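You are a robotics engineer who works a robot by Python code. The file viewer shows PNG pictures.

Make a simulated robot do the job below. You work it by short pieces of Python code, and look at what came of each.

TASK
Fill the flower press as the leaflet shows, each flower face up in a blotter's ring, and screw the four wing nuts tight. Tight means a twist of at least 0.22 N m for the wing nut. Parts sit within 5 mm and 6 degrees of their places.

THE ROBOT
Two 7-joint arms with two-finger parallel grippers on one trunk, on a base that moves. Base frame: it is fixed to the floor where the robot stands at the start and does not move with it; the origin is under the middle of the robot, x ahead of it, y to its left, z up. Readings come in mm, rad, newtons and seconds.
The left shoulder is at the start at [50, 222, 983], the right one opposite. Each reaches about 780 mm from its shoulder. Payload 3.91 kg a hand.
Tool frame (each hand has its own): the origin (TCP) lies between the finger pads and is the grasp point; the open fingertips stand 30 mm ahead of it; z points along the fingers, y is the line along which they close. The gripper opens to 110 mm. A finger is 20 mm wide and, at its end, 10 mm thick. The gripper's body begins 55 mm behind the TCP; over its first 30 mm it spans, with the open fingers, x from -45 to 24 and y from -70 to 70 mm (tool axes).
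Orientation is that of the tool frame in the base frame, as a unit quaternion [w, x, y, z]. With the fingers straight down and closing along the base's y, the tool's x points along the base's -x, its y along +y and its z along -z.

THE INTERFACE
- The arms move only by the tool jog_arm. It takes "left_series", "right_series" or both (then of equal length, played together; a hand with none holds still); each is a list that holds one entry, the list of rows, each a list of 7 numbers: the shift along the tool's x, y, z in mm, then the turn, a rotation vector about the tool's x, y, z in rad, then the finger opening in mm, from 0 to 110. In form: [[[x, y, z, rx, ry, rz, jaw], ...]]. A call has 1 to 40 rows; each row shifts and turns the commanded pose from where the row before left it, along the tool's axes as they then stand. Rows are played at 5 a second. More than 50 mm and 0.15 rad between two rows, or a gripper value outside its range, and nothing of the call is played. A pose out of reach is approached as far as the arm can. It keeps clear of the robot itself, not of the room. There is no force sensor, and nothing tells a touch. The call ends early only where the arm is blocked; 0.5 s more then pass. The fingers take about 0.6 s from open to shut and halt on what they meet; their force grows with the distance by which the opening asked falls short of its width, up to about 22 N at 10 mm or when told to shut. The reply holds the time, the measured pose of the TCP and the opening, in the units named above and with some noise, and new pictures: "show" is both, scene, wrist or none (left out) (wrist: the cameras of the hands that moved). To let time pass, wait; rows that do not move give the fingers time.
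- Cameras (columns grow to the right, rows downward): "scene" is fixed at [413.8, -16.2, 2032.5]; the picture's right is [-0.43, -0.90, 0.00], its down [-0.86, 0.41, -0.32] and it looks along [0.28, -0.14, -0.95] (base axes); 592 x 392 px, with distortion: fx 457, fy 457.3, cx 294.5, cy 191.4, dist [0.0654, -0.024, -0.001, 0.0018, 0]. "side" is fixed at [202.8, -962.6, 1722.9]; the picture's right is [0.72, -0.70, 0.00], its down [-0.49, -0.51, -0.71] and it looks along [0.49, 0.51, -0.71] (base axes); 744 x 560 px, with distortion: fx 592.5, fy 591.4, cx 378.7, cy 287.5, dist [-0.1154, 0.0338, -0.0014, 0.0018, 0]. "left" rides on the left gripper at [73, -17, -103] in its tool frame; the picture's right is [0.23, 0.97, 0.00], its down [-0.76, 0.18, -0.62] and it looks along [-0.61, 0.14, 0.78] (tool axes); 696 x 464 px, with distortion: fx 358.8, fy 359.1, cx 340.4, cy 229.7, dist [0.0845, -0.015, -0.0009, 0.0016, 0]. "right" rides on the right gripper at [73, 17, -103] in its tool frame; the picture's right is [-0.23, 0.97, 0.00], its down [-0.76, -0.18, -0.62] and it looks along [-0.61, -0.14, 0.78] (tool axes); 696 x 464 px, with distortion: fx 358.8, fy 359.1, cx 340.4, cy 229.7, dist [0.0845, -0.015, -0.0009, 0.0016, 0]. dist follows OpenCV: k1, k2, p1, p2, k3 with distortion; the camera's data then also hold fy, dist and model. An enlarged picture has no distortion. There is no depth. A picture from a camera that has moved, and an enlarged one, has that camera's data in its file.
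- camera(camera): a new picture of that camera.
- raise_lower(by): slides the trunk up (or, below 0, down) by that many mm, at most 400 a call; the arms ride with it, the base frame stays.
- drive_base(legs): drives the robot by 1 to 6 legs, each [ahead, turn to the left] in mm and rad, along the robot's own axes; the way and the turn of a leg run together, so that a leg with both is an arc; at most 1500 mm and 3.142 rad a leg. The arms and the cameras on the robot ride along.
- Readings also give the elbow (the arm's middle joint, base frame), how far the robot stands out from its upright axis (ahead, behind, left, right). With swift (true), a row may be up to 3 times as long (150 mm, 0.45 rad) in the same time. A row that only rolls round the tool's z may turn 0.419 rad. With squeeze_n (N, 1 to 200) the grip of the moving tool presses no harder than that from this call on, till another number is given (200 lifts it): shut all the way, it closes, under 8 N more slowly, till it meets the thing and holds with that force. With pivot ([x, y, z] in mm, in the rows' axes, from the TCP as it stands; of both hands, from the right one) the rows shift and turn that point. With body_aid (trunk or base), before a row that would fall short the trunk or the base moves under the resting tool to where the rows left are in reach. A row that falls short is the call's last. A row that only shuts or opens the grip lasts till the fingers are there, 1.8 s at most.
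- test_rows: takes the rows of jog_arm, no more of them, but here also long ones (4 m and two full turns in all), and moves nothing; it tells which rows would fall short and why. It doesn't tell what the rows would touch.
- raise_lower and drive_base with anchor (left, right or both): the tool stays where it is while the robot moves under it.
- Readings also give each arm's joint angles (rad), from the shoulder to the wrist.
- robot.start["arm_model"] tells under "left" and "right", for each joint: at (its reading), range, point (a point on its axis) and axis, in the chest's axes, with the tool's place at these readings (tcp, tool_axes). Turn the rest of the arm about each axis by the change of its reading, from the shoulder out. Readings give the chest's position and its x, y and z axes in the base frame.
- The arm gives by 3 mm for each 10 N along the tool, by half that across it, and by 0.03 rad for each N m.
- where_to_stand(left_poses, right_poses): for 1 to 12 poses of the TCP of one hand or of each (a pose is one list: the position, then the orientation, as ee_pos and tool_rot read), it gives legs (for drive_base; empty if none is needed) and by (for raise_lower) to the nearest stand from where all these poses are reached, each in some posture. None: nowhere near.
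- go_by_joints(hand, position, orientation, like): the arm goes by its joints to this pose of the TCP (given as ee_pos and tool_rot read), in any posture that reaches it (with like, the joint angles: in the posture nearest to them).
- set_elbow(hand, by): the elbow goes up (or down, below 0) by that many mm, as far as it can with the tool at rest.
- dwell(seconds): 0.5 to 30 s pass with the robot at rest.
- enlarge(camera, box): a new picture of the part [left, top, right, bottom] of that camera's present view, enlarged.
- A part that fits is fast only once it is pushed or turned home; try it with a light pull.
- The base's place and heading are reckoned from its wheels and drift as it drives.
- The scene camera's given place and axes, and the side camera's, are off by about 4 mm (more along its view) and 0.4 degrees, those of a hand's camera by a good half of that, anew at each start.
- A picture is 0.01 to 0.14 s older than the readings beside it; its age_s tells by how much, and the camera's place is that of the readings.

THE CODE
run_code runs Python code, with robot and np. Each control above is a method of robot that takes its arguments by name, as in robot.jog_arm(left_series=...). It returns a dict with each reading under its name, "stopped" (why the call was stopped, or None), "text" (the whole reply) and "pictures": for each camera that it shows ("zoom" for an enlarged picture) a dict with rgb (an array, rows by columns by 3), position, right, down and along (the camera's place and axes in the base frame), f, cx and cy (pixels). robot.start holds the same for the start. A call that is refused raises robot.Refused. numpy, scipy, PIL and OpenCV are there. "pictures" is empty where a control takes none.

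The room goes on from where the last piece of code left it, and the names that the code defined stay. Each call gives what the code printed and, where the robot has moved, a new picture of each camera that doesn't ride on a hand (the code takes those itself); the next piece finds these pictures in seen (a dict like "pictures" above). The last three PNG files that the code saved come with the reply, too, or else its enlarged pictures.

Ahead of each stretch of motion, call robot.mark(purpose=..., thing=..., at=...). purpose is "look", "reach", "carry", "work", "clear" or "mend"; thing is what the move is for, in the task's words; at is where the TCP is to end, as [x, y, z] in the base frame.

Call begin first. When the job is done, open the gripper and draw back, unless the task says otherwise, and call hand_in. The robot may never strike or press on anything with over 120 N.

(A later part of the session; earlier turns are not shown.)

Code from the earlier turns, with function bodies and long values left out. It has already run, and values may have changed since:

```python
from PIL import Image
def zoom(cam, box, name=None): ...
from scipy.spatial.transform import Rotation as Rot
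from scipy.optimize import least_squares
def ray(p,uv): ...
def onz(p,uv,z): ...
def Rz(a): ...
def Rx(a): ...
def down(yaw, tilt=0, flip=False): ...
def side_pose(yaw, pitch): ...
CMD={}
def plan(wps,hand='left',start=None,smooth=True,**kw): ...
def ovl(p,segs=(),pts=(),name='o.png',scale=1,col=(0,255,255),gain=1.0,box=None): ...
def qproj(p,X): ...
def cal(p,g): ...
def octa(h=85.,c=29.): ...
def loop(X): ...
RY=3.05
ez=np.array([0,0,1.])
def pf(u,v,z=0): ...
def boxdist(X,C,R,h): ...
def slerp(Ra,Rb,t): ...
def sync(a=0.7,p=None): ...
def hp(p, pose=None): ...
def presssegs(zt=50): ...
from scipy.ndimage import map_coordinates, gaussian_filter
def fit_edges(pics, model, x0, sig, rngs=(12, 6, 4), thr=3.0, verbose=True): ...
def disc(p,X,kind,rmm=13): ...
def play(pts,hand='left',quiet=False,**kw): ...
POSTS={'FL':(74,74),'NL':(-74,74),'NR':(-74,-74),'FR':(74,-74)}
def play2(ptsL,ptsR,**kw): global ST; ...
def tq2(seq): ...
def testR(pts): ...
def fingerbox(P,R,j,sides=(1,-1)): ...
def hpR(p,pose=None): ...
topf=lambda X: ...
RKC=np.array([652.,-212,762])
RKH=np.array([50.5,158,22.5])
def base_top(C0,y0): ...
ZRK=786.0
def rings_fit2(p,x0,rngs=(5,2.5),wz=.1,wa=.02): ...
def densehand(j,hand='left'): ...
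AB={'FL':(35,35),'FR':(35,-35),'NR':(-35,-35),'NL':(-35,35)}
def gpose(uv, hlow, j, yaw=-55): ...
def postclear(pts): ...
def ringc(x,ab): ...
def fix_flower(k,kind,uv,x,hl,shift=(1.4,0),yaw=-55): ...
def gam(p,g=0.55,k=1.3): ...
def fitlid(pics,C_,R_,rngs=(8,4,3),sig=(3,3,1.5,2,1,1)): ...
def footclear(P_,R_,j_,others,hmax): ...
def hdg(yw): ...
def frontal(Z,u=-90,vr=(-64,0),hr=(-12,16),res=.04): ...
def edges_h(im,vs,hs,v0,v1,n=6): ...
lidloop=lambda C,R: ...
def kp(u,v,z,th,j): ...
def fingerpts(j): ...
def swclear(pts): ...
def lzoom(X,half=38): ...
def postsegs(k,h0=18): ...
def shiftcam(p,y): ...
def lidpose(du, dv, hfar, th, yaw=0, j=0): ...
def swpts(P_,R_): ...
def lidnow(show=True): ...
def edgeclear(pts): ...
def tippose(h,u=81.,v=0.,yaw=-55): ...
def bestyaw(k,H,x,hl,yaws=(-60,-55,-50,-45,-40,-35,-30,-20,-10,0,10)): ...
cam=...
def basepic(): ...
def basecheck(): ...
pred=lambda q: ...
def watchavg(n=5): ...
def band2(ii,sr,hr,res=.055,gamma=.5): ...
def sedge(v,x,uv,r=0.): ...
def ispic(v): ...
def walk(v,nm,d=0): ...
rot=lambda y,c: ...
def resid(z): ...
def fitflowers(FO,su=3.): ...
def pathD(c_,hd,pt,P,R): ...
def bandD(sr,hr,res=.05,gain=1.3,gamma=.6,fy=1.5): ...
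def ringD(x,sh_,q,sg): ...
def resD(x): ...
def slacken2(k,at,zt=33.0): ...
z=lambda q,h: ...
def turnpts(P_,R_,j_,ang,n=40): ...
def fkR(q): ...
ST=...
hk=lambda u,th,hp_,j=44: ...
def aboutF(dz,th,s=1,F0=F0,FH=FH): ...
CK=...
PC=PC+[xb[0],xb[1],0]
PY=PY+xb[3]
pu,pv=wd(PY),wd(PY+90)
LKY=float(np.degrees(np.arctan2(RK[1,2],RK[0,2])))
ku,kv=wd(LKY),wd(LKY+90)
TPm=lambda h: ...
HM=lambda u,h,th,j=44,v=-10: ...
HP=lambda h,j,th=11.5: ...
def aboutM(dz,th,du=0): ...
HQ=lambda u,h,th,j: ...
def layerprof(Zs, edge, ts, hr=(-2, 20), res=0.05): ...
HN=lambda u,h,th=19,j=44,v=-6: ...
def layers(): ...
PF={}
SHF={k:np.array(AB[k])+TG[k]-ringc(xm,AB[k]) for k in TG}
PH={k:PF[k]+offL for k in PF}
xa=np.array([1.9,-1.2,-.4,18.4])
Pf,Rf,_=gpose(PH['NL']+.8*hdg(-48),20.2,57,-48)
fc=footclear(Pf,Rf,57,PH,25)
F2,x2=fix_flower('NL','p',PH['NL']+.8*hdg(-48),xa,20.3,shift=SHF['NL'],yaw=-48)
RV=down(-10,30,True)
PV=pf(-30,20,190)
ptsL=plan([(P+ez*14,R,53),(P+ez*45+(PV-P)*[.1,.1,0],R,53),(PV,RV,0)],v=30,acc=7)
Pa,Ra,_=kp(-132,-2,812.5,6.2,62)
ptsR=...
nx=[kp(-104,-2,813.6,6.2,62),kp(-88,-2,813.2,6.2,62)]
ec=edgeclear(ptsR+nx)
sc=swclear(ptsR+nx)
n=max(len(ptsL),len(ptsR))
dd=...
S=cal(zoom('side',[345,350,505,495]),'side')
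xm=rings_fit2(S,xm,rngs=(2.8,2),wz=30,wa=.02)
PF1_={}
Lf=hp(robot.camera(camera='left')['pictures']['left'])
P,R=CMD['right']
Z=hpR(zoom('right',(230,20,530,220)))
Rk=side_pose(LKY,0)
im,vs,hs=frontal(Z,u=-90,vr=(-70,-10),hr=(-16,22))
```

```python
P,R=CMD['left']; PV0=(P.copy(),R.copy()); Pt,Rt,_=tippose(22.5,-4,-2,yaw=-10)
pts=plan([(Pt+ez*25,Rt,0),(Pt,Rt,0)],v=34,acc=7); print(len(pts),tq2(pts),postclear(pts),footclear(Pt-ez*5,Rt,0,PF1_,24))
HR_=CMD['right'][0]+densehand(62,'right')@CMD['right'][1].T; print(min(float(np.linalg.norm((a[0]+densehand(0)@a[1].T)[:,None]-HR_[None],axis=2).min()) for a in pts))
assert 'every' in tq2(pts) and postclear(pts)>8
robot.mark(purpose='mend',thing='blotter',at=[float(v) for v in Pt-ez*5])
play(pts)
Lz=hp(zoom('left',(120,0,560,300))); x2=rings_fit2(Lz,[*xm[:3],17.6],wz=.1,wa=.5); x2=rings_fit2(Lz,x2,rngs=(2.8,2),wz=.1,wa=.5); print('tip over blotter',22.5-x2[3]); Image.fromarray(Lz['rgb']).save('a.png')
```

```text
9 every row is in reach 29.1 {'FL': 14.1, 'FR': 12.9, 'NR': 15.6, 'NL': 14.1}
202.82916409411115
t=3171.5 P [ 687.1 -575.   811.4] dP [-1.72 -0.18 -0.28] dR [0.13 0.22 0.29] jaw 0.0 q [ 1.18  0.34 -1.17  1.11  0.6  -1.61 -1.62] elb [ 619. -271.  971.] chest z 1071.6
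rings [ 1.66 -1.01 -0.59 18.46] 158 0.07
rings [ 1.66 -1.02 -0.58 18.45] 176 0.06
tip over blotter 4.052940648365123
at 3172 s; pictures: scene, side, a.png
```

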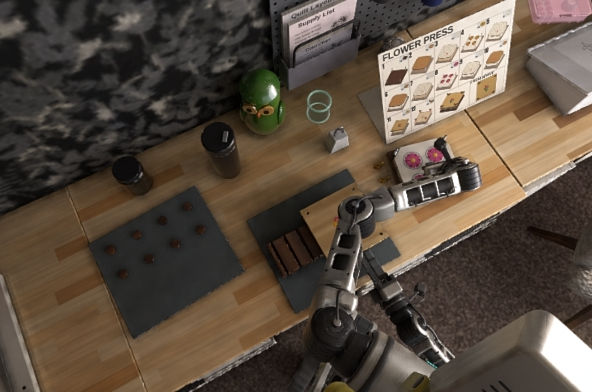

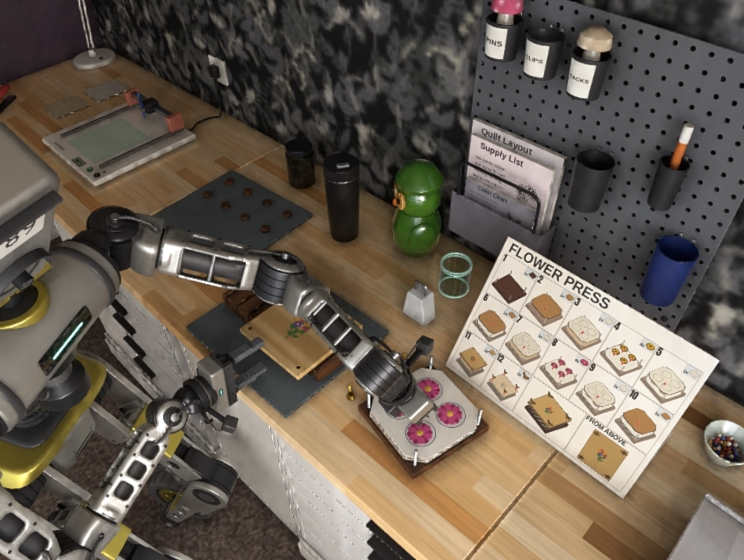

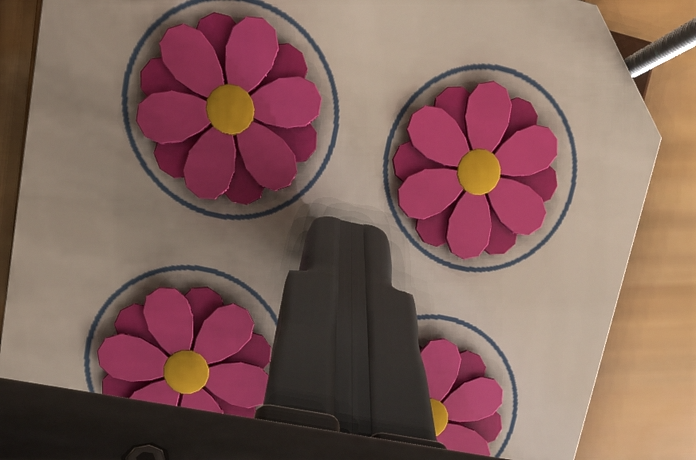

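```python
P,R=CMD['left']; BP0=basepic(); P1=P-ez*4.4
play([(P-ez*d,R,0) for d in(1.8,3.2,4.0,4.4)]+[(P1+pv*d+pu*d*.1,R,0) for d in(.5,1.1,1.7,2.0)])
Lz=hp(zoom('left',(120,0,560,300))); x3=rings_fit2(Lz,x2,wz=.1,wa=.5); print('tip over blotter',18.1-x3[3])
S=cal(zoom('side',[345,350,505,495]),'side'); xs=rings_fit2(S,[1,-1,-.36,17.6],rngs=(4,2),wz=30); basecheck(); layers(); Image.fromarray(S['rgb']).save('b.png')
```

```text
t=3173.3 P [ 688.3 -573.4  809.7] dP [-1.05 -0.52  2.42] dR [-0.09 -0.02  0.12] jaw 0.0 q [ 1.17  0.35 -1.17  1.12  0.6  -1.6  -1.62] elb [ 617. -269.  968.] chest z 1071.6
rings [ 1.9   1.06 -0.52 17.58] 152 0.06
tip over blotter 0.5202892521171023
rings [ 0.84 -0.78 -0.36 17.6 ] 181 0.1
base shift px (np.int64(0), np.int64(0), 0.98)
near R [(18.3, 1), (16.0, -1), (14.65, 1), (12.45, -1), (6.25, 1), (4.2, -1), (-0.6, -1)] 2.84
near L [(20.4, 1), (18.1, -1), (16.65, 1), (11.9, 1), (9.6, -1), (4.75, 1), (2.45, -1), (-0.2, -1)] 2.84
right N [(15.35, 1), (14.45, -1), (12.8, -1), (6.85, 1), (4.5, -1), (1.95, 1), (-0.45, -1)] 2.49
right F [(14.25, 1), (11.65, -1), (9.1, 1), (6.9, -1), (3.55, 1), (0.95, -1)] 2.49
at 3173 s; pictures: scene, side, b.png
```

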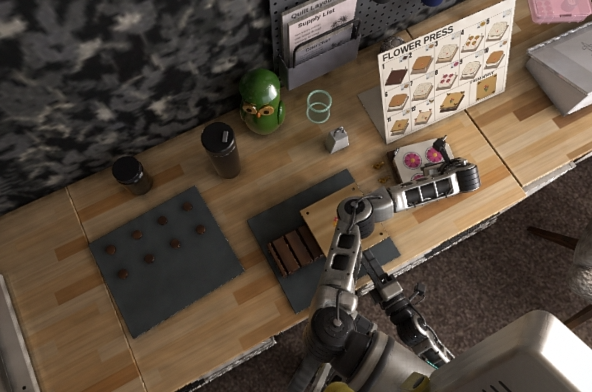

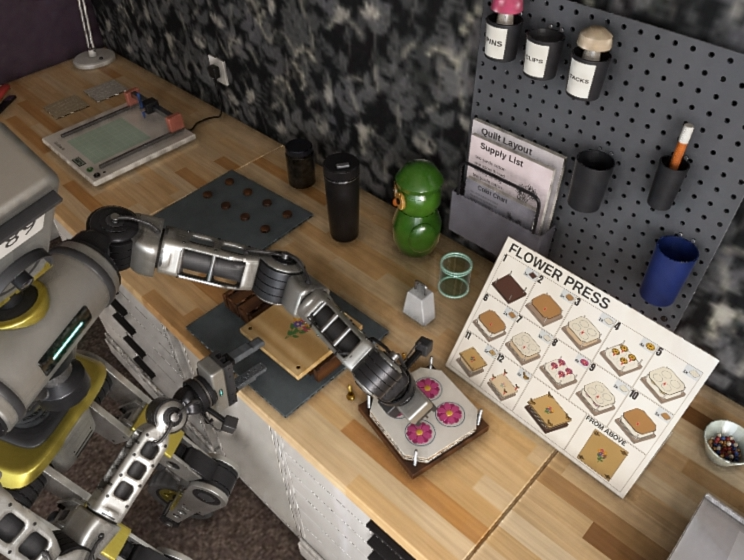

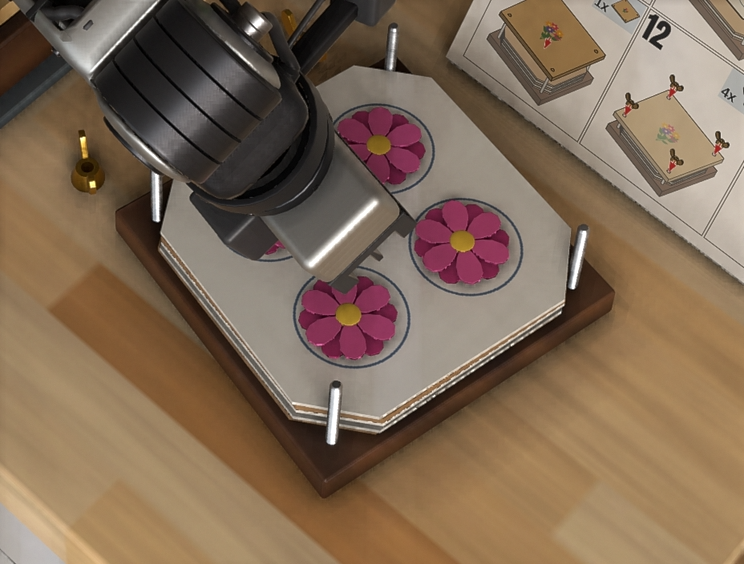

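```python
P,R=CMD['left']; robot.mark(purpose='clear',thing='blotter',at=[float(v) for v in PV0[0]])
p0=[(P+pv*.25+ez*.3,R,0),(P+pv*.3+ez*1.2,R,0),(P+pv*.3+ez*3.5,R,0)]
play(p0+plan([(P+ez*30,R,0),(*PV0,0)],start=p0[-1],v=34,acc=7))
S=cal(zoom('side',[345,350,505,495]),'side'); xm=rings_fit2(S,xs,rngs=(2.8,2),wz=30,wa=.02); PF1_={}
for k in AB:
    X=pf(*ringc(xm,AB[k]),17.6+3.7); uv,_=disc(S,X,'p'); PF1_[k]=topf(onz(S,uv,X[2]))[:2]; print(k,'from ring',(PF1_[k]-ringc(xm,AB[k])).round(2),'from nominal',(PF1_[k]-AB[k]).round(2))
print('ZRK',ZRK)
P,R=CMD['right']; CMD['right']=(P+ez*(ZRK-784.4),R)
Z1=hpR(zoom('right',(250,0,400,100))); Z2=hpR(zoom('right',(300,150,460,270)))
ims=[]
for Z,vr in((Z1,(-95,-30)),(Z2,(-10,60))):
    im,vs,hs=frontal(Z,u=-86.,vr=vr,hr=(-10,6)); ims.append(np.clip(255*(im/255.)**.55,0,255).astype(np.uint8)[:,::-1])
    for h0,h1 in((2,4),(-3.2,-1.8),(-5.8,-4.9)):
        pr=np.log(im[(hs>h0)&(hs<h1)].mean((0,2))+3); g=np.abs(np.gradient(gaussian_filter(pr,2))); pk=sorted([i for i in range(5,len(g)-5) if g[i]==g[max(0,i-12):i+13].max()],key=lambda i:-g[i])[:4]
        print(vr,h0,[(round(float(vs[i]),1),round(float(g[i]*100),1)) for i in pk])
W=max(i.shape[1] for i in ims); Image.fromarray(np.vstack([np.pad(i,((0,4),(0,W-i.shape[1]),(0,0))) for i in ims])).save('a.png')
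Image.fromarray(gam(robot.camera(camera='right')['pictures']['right'],.7,1.1)).resize((1044,696)).save('b.png')
```

```text
t=3176.0 P [ 672.4 -549.6  948.1] dP [-0.8  0.2 -0.1] dR [0.01 0.11 0.26] jaw 0.0 q [ 1.37  0.41 -1.1   1.35  0.74 -1.92 -1.63] elb [ 640. -268. 1022.] chest z 1070.8
rings [ 0.98  0.01 -0.38 17.6 ] 298 0.1
FL from ring [-0.74  0.04] from nominal [ 0.47 -0.18]
FR from ring [-1.29  1.43] from nominal [-0.54  1.22]
NR from ring [-2.42 -0.29] from nominal [-1.67 -0.05]
NL from ring [-1.15 -0.22] from nominal [0.06 0.02]
ZRK 786.0
(-95, -30) 2 [(-58.2, 56.5), (-54.8, 0.1), (-49.6, 0.1), (-38.5, 0.1)]
(-95, -30) -3.2 [(-56.8, 45.1), (-31.9, 0.5), (-54.9, 0.3), (-51.6, 0.3)]
(-95, -30) -5.8 [(-56.0, 68.6), (-52.7, 0.2), (-35.9, 0.2), (-41.6, 0.2)]
(-10, 60) 2 [(-0.3, 51.2), (59.2, 0.3), (56.9, 0.2), (49.1, 0.2)]
(-10, 60) -3.2 [(1.3, 44.5), (56.2, 9.8), (51.0, 7.7), (53.1, 2.8)]
(-10, 60) -5.8 [(2.2, 65.1), (52.2, 14.3), (57.8, 0.9), (59.0, 0.7)]
at 3176 s; pictures: scene, side, a.png, b.png
```

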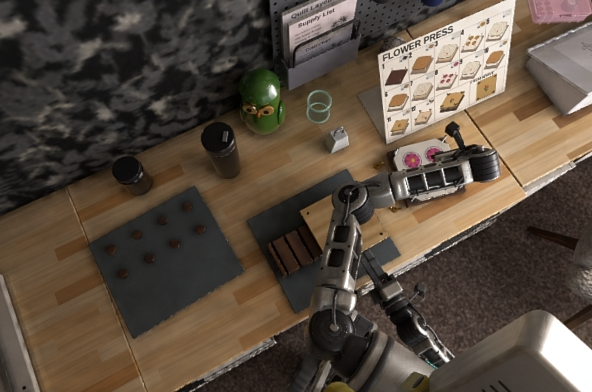

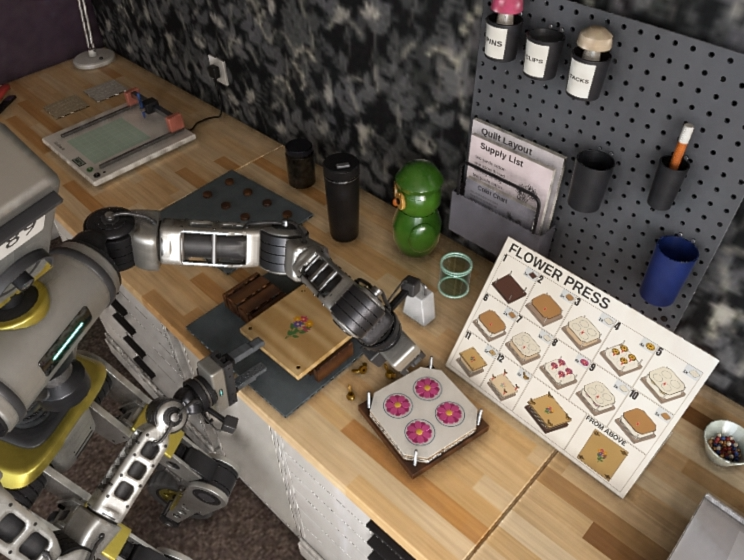

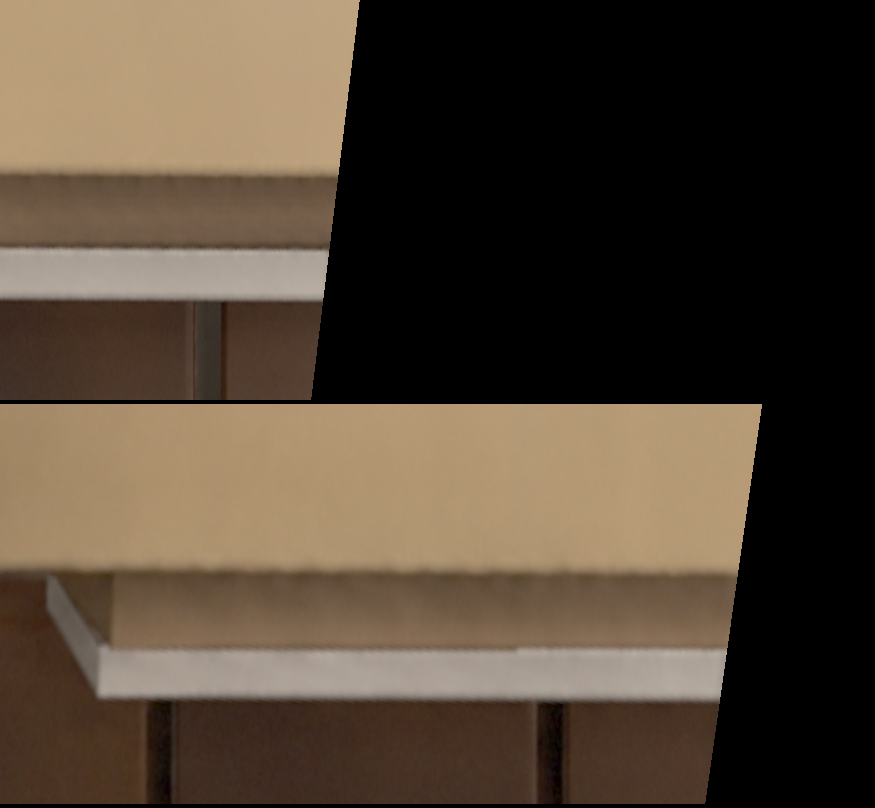

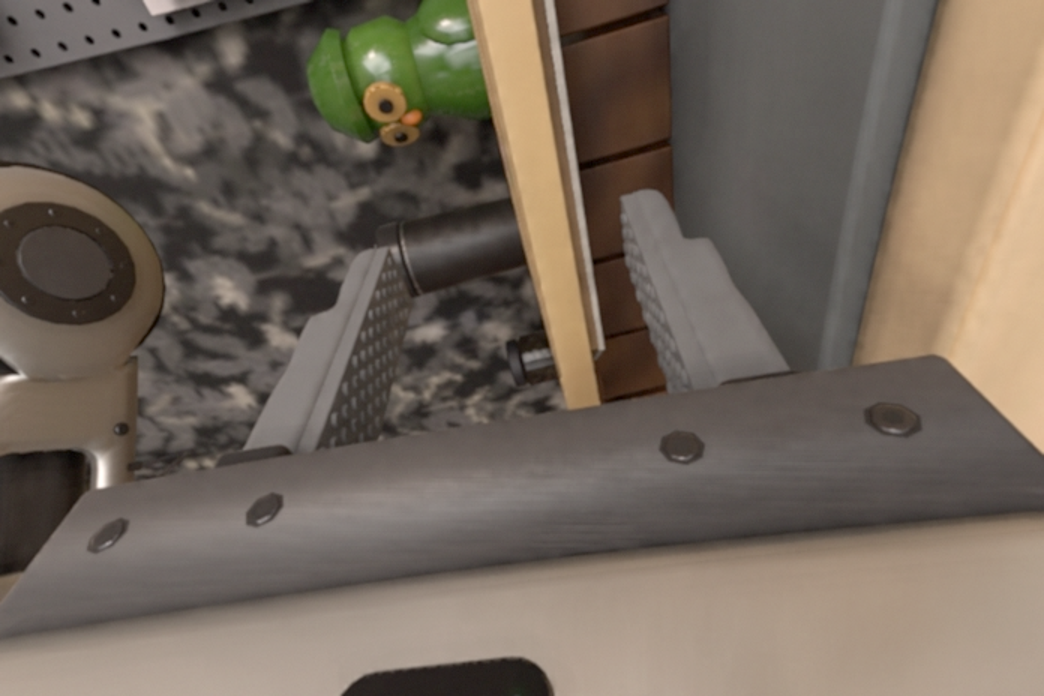

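```python
robot.mark(purpose='mend',thing='lid',at=[float(v) for v in kp(-87,-2,812.9,6.2,62)[0]])
b=plan([kp(-104,-2,813.6,6.2,62),kp(-87,-2,812.9,6.2,62)],hand='right',v=14,acc=6); print(swclear(b),edgeclear(b))
play(b+[(b[-1][0],b[-1][1],62)]+[(b[-1][0],b[-1][1],j) for j in(54,46,38,30,23,17,0)],hand='right',squeeze_n=200)
P,R=CMD['right']
Sl=cal(zoom('side',[215,265,385,400]),'side'); Cc=cal(zoom('scene',[290,170,410,280]),'scene')
C3,R3=fitlid([Sl,Cc],P+R@[-2,-3,88],R,sig=(3,3,1.5,2,1,1)); print('lid in tool',R.T@(C3-P),np.degrees(Rot.from_matrix(R.T@R3).as_rotvec()))
ovl(Sl,lidloop(C3,R3),name='a.png',scale=1.2)
Z=hpR(zoom('right',(200,0,470,180))); ovl(Z,fingerbox(P,R,ST['right_opening']),name='b.png',scale=1.2,gain=1.3)
sync(0.5,cam('left'))
Lf=hp(robot.camera(camera='left')['pictures']['left'])
LB={k:lzoom(pf(a,b,55)) for k,(a,b) in POSTS.items()}; print(LB,ST['left_opening'])
LZ0={k:hp(zoom('left',LB[k])) for k in LB}; LW0=hp(zoom('left',(120,0,570,300)))
ims=[]
for k in('FL','FR','NL','NR'):
    ovl(LZ0[k],postsegs(k),name='t.png',scale=.75,gain=1.3); ims.append(np.array(Image.open('t.png')))
Image.fromarray(np.vstack([np.hstack(ims[:2]),np.hstack(ims[2:])])).save('c.png')
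```

```text
[14.4, 7.1, 6.3, 5.4, 4.9] [23.3, 15.4, 9.9, 9.5, 4.2]
t=3184.9 P [ 563.  -279.6  814.1] dP [-1.45 -0.72  1.2 ] dR [-0.08  0.56 -0.29] jaw 17.4 q [ 0.31 -0.04 -1.31  1.69 -0.41 -0.45 -0.88] elb [ 102. -378.  790.] chest z 1073.0
fit [ 1.7   0.06 -1.63 -0.   -0.22  0.05] n [171, 151] med 0.6
lid [ 653.69 -271.64  804.75] yaw 3.38 tilt 6.42 roll 0.05
lid in tool [-1.96 -1.57 89.87] [-0.22  0.    0.05]
sync [-0.62 -0.78 -0.39] [0.05 0.1  0.26]
{'FL': (206, 0, 320, 76), 'NL': (173, 199, 287, 275), 'NR': (369, 233, 483, 309), 'FR': (419, 31, 533, 107)} 0.0
at 3188 s; pictures: scene, side, b.png, t.png, c.png
```

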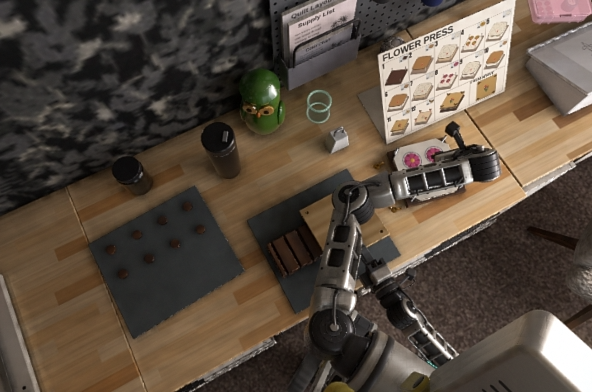

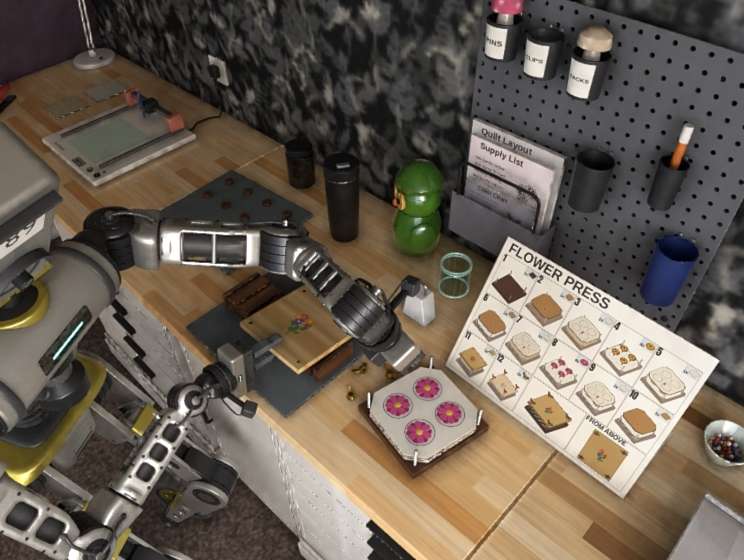

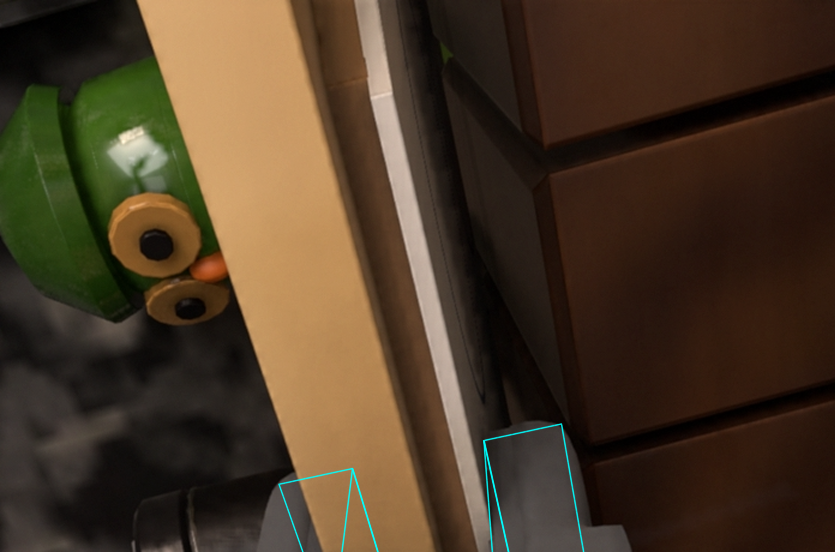

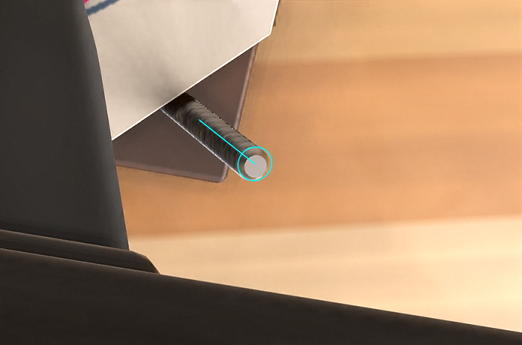

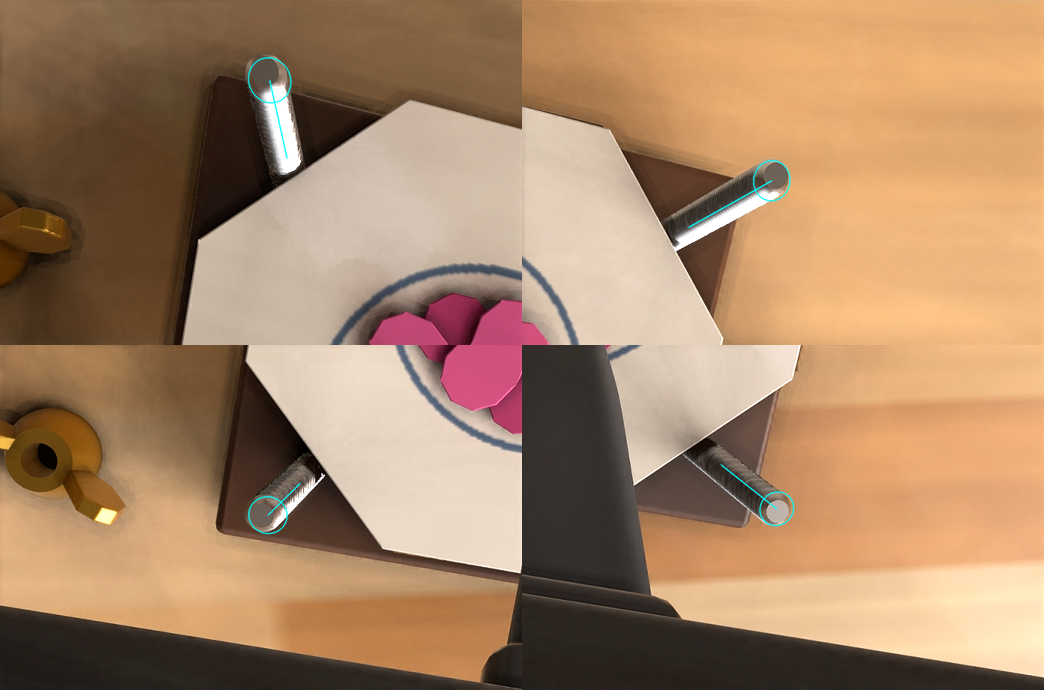

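```python
LT=(R.T@(C3-P)+[0,.6,0],Rx(-0.3))
# the sheets' near right corner in the lid's axes
for nm,px in(('blotter',(380,96)),('card',(345,84))):
    o_,d_=ray(Z,(np.array(px)+.5)/1.2-.5); o2=R3.T@(o_-C3); d2=R3.T@d_
    print(nm,[(u,round(float(-(o2+d2*(u-o2[2])/d2[2])[0]),2)) for u in(-86,-85,-83,-81)])
pick={'FL':(265,71),'FR':(253,174),'NL':(263,169),'NR':(255,166)}
an=np.arange(32)*np.pi/16; CIR=np.stack([np.cos(an),np.sin(an),0*an],1); TAN=np.stack([-np.sin(an),np.cos(an),0*an],1)
TIP={}
for k in pick:
    X0=onz(LZ0[k],(np.array(pick[k])+.5)/.75-.5,PC[2]+49.5)
    x=fit_edges([LZ0[k]],lambda x,p:(X0+[x[0],x[1],0]+CIR*(2+x[2]),TAN),[0,0,0],(1,1,.3),rngs=(4,3),thr=1.5,verbose=False)
    X1=X0+[x[0],x[1],0]; TIP[k]=qproj(LZ0[k],X1)[0]; print(k,x,topf(X1))
f=lambda y:np.concatenate([(qproj(shiftcam(LZ0[k],y),pf(*POSTS[k],49.5))[0]-TIP[k]) for k in TIP]+[y/np.array([5,5,5,2,.25,.25])])
s=least_squares(f,np.zeros(6)); YL=s.x; print(YL,s.fun.round(1)); assert np.abs(s.fun).max()<3
P,R=CMD['right']; H=lidpose(-0.3,0,66,7.0)
ptsC=plan([(P+ez*14,R,0),(P+np.array([8,-45,35]),R,0),(H[0]+np.array([-8,120,6]),H[1],0),(H[0]+np.array([0,25,2]),H[1],0),H],hand='right',v=36,acc=8); print(len(ptsC),testR(ptsC),H[0])
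cl=[round(float(boxdist(swpts(*p[:2]),PC+[0,0,15],Rz(PY),[78,78,34.5]).min()),1) for p in ptsC]; print(cl); print([round(float(swpts(*p[:2])[:,2].min()),1) for p in ptsC]); print(edgeclear([(p[0],p[1],17) for p in ptsC]))
dn=[lidpose(0,0,h,7.0) for h in(55,50,45,40,35,30,27)]; print(testR(ptsC+dn),edgeclear([(p[0],p[1],17) for p in dn]))
assert min(cl)>7 and 'every' in testR(ptsC+dn)
robot.mark(purpose='mend',thing='lid',at=[float(v) for v in lidpose(0,0,27,7.0)[0]])
play(ptsC,hand='right')
Cl,Rl,Cs,Rs=lidnow()
```

```text
blotter [(-86, -57.29), (-85, -57.13), (-83, -56.79), (-81, -56.46)]
card [(-86, -58.83), (-85, -58.68), (-83, -58.38), (-81, -58.08)]
FL [ 0.04  0.09 -0.01] [75.05 74.88 49.5 ]
FR [-0.19 -0.11 -0.  ] [ 74.88 -74.49  49.5 ]
NL [0.1  0.02 0.3 ] [-73.91  74.75  49.5 ]
NR [ 0.01 -0.01 -0.01] [-74.42 -74.24  49.5 ]
[-0.31 -0.49 -2.01  0.07  0.12  0.11] [ 1.1  0.5  0.2 -0.5 -1.3  0.9 -0.2 -1.1 -0.1 -0.1 -0.4  0.   0.5  0.4]
13 every row is in reach [ 611.92 -561.46  848.7 ]
[121.4, 118.2, 100.7, 75.2, 44.5, 19.1, 14.7, 14.4, 13.2, 12.1, 11.6, 10.5, 9.9]
[789.3, 802.4, 811.8, 817.5, 820.1, 821.7, 822.4, 822.1, 820.9, 819.3, 818.1, 816.9, 816.3]
[11.5, 24.6, 34.0, 39.7, 43.0, 45.2, 46.4, 51.4, 50.2, 48.6, 47.4, 46.2, 45.6]
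every row is in reach [34.6, 29.6, 24.6, 19.6, 14.6, 9.6, 6.6]
t=3193.6 P [ 610.6 -562.1  849.1] dP [-1.32 -0.64  0.4 ] dR [-0.04  0.27 -0.1 ] jaw 17.4 q [ 0.82  0.1  -1.16  1.29 -0.01 -0.23 -0.79] elb [ 137. -514.  876.] chest z 1073.0
left picture shift [[-0.2, 0.05, 0.9], [0.16, 0.31, 0.75]]
fit [-0.77  0.48 -1.14  0.07  0.19 -0.14] n [139] med 0.44
lid [ 699.54 -574.31  838.04] yaw -9.77 tilt 6.81 roll -0.13
fit [-0.18 -0.06  0.17  0.04 -0.09  0.16] n [7, 27, 24, 28, 142] med 0.69
lid [ 699.35 -574.37  838.21] yaw -9.73 tilt 6.9 roll 0.03
fit [-0.08 -0.47  0.06 -0.18  0.27 -0.03] n [194, 137] med 0.52
lid [ 699.27 -574.85  838.27] yaw -9.91 tilt 6.63 roll -0.01
left {'FL': [-1.43, 0.4, 65.19], 'NL': [-0.36, 0.11, 82.98], 'NR': [-0.08, 0.11, 82.91], 'FR': [-1.15, 0.4, 65.13]}
fixed {'FL': [-1.14, -0.31, 65.55], 'NL': [-0.14, -0.14, 82.65], 'NR': [-0.32, -0.14, 82.67], 'FR': [-1.31, -0.31, 65.57]}
at 3198 s; pictures: scene, side, a.png, b.png, t.png
```

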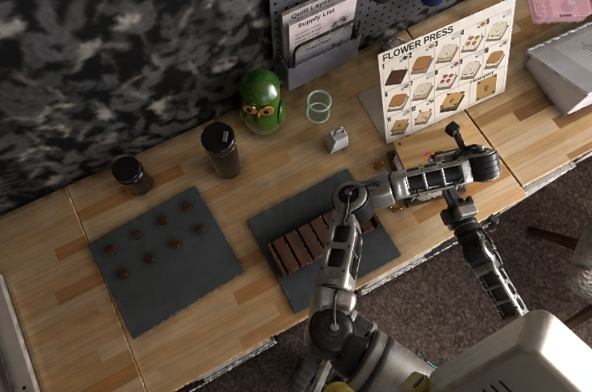

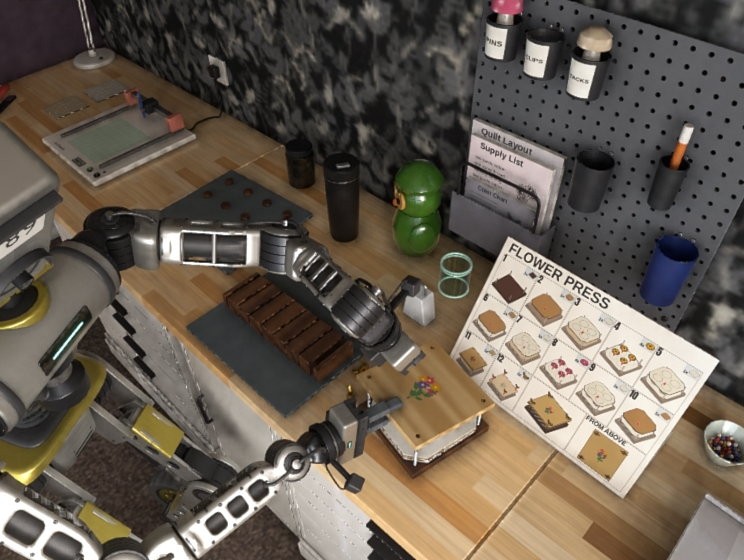

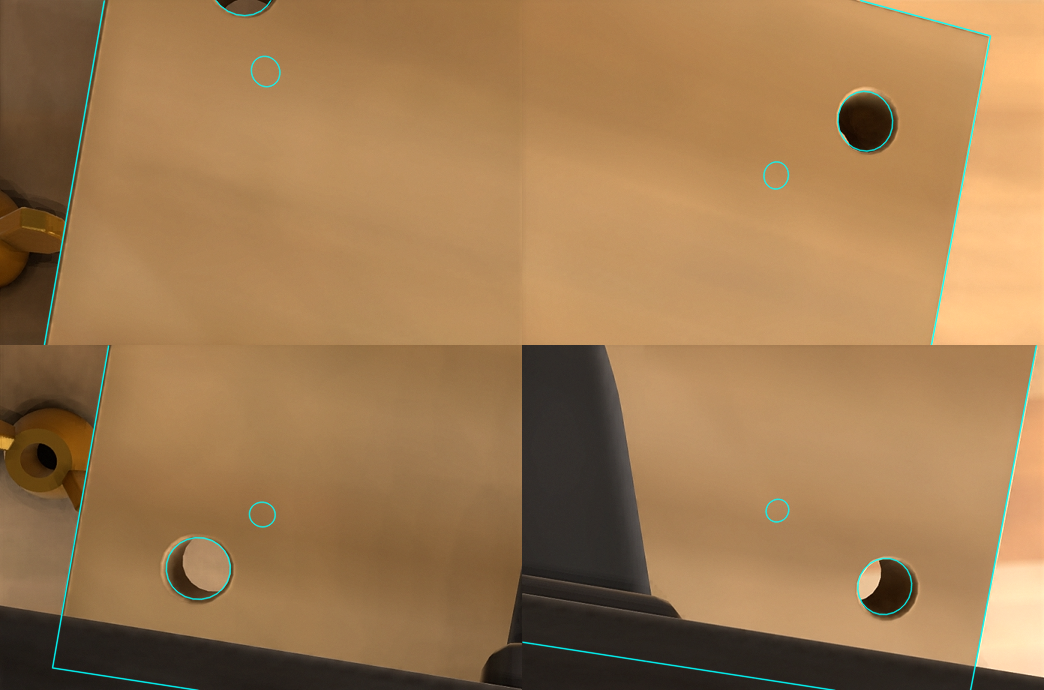

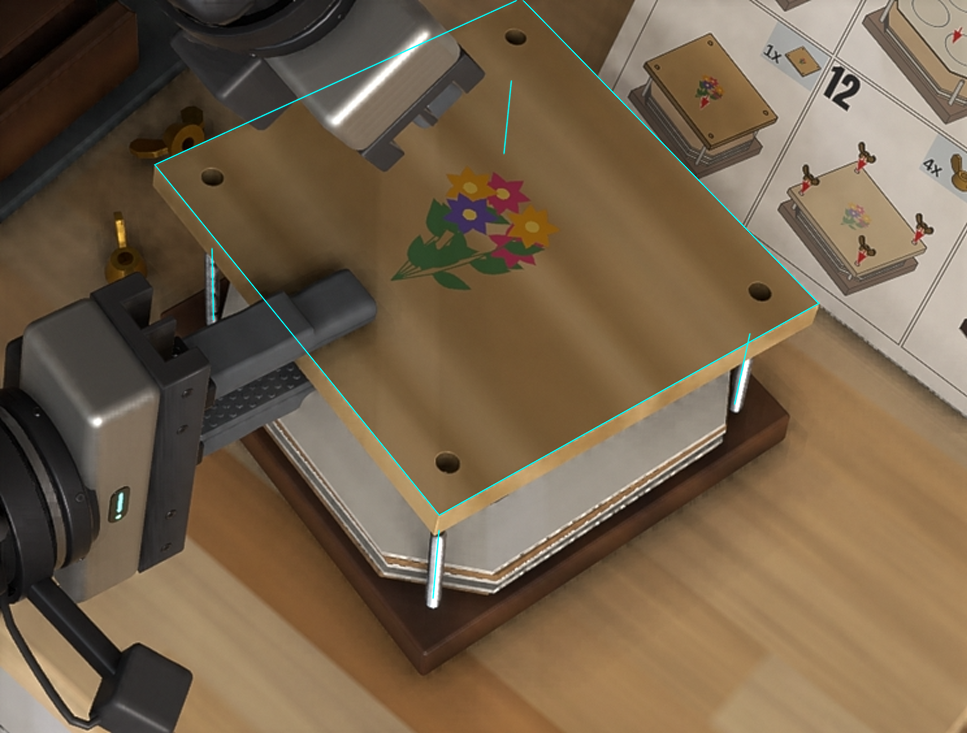

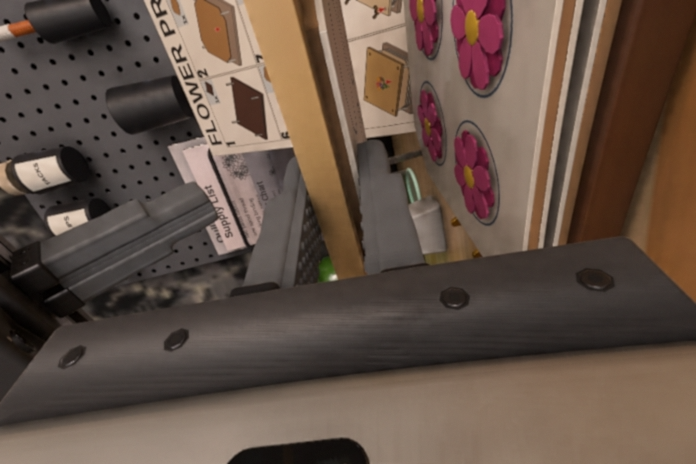

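```python
Cm=(Cl+Cs)/2; Rm=slerp(Rl,Rs,.5)
def sheetloop(du,dv,y,yaw=0): return loop([Cm+Rm@[-(q[1]+dv),y,q[0]+du] for q in octa()@Rz(yaw)[:2,:2].T])
ims=[]
for i,b in enumerate(((270,0,390,80),(300,60,420,140))):
    Z=hpR(zoom('right',b)); ovl(Z,sheetloop(0,0,12)+loop([Cm+Rm@[a,6,c] for a,c in((90,90),(90,-90),(-90,-90),(-90,90))]),name='ab'[i]+'.png',scale=1.5,gain=2.0); ims.append(Z)
Z=hpR(zoom('right',(330,190,450,270))); ovl(Z,sheetloop(0,0,12),name='c.png',scale=1.2,gain=2.0)
print(Rm.T@(Z['position']-Cm))
```

```text
[  74.9    17.13 -191.98]
at 3202 s; pictures: a.png, b.png, c.png
```

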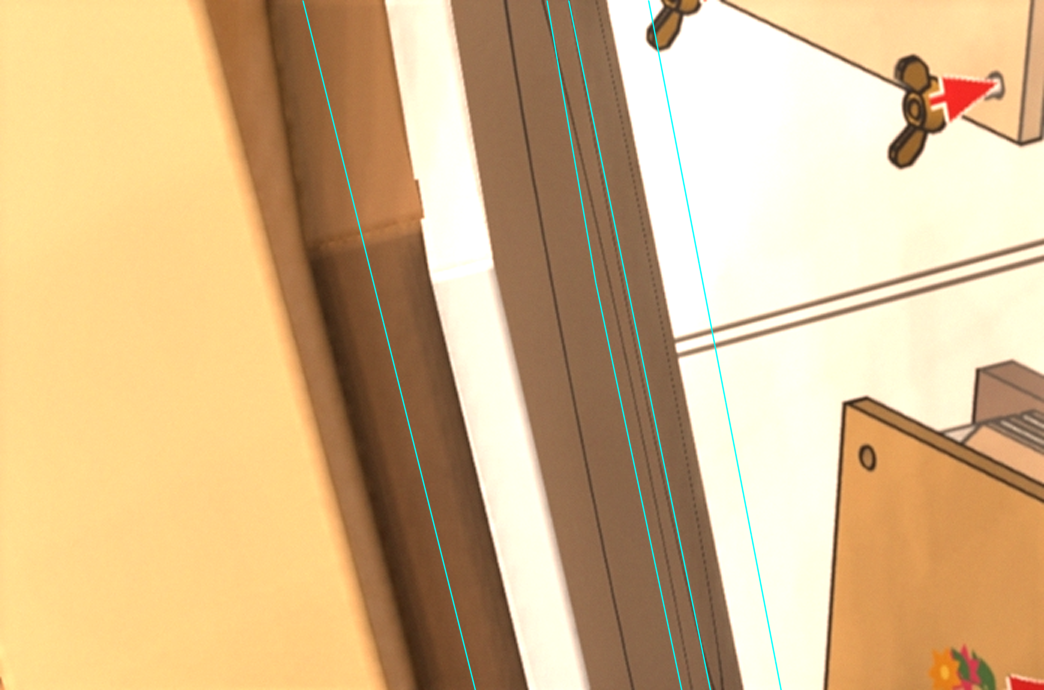

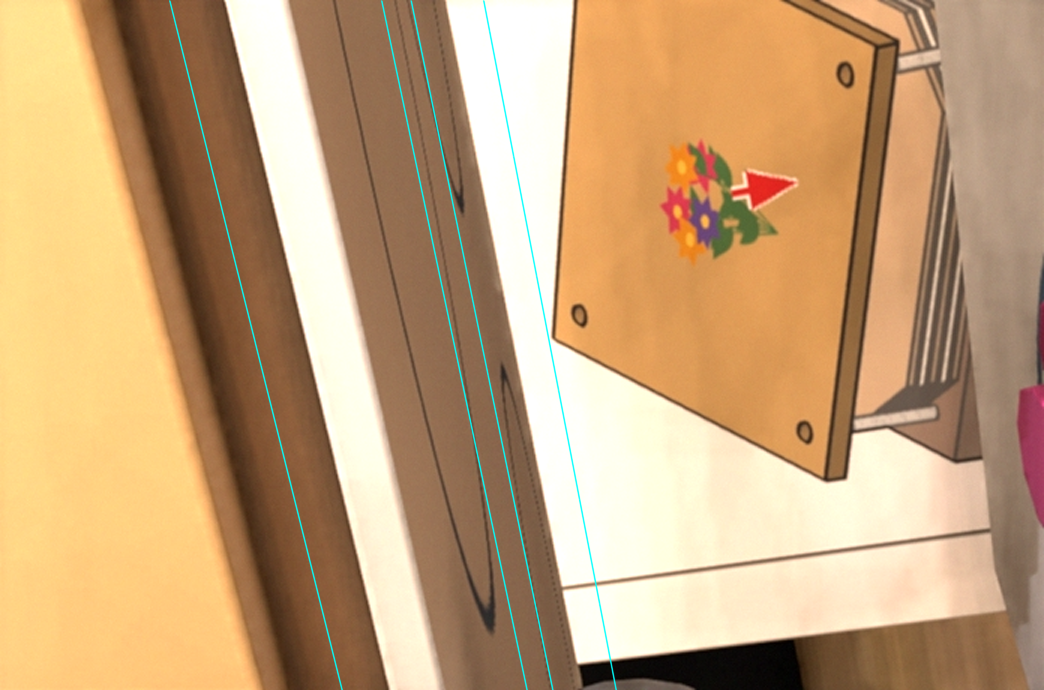

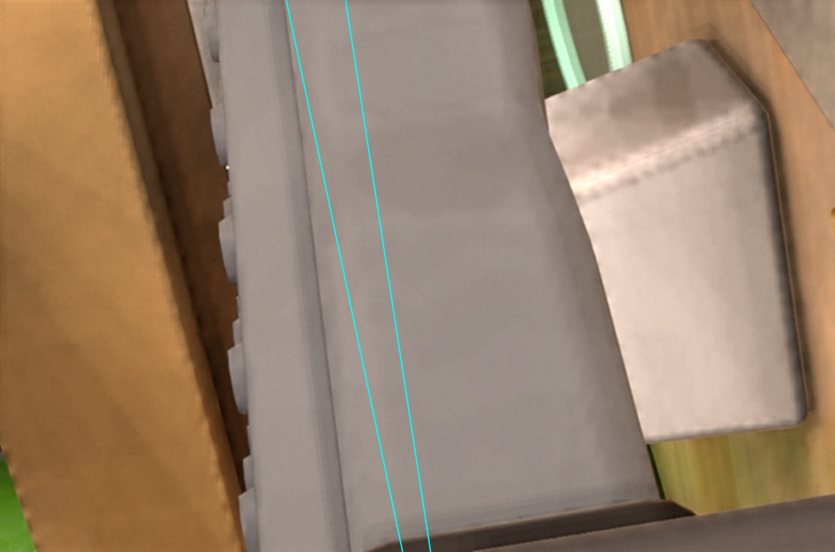

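```python
import os,glob
fs=sorted(glob.glob('*_zoom.png'),key=lambda f:int(f.split('_')[0])); print(os.getcwd(),len(fs),fs[:2],fs[-2:])
for f in fs[-260:]:
    im=Image.open(f); 
    if im.size==(696,464) or im.size[0]==696: print(f,im.size,{k:str(v)[:110] for k,v in im.info.items()}) if f in fs[-260:-255] else None
print(Image.open(fs[-1]).info)
```

```text
/workdir/runs/start0 0 [] []
Traceback (most recent call last):
  File "code848", line 6, in <module>
    print(Image.open(fs[-1]).info)
                     ~~^^^^
IndexError: list index out of range
at 3202 s; pictures: none, as the robot has not moved
```

```python
P,R=CMD['right']; Cm=(Cl+Cs)/2; LT=(R.T@(Cm-P),R.T@slerp(Rl,Rs,.5)); BP0=basepic()
D=pu*0.4-pv*0.0
pts=[(P+D*min(1,(i+1)/2)-ez*d,R,0) for i,d in enumerate((1.5,4,7,9.5,12,14.5,17,19.5))]
play(pts,hand='right'); basecheck()
Cl,Rl,Cs,Rs=lidnow()
```

```text
t=3205.7 P [ 610.5 -561.4  830.4] dP [-1.82  0.12  1.2 ] dR [-0.04  0.27 -0.1 ] jaw 17.4 q [ 0.78  0.07 -1.13  1.23 -0.04 -0.18 -0.8 ] elb [ 140. -501.  865.] chest z 1073.0
base shift px (np.int64(0), np.int64(0), 0.97)
left picture shift [[-0.23, -0.03, 0.89], [0.14, -0.21, 0.93]]
fit [ 0.89  0.36 -0.38  0.09  0.22  0.17] n [191] med 0.28
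lid [ 700.6  -574.31  818.36] yaw -9.72 tilt 6.54 roll 0.18
fit [-0.03  0.02  0.12 -0.02 -0.08 -0.15] n [26, 34, 35, 32, 190] med 0.49
lid [ 700.57 -574.29  818.47] yaw -9.75 tilt 6.62 roll 0.03
fit [ 0.19 -0.3   0.27 -0.08 -0.07  0.04] n [201, 167] med 0.54
lid [ 700.76 -574.59  818.75] yaw -9.82 tilt 6.68 roll 0.07
left {'FL': [-0.15, 0.66, 45.83], 'NL': [0.84, 0.43, 62.88], 'NR': [1.07, 0.43, 62.8], 'FR': [0.08, 0.66, 45.74]}
fixed {'FL': [0.18, 0.31, 46.07], 'NL': [1.19, 0.27, 63.29], 'NR': [1.2, 0.27, 63.11], 'FR': [0.2, 0.31, 45.89]}
at 3211 s; pictures: scene, side, a.png, b.png, t.png
```

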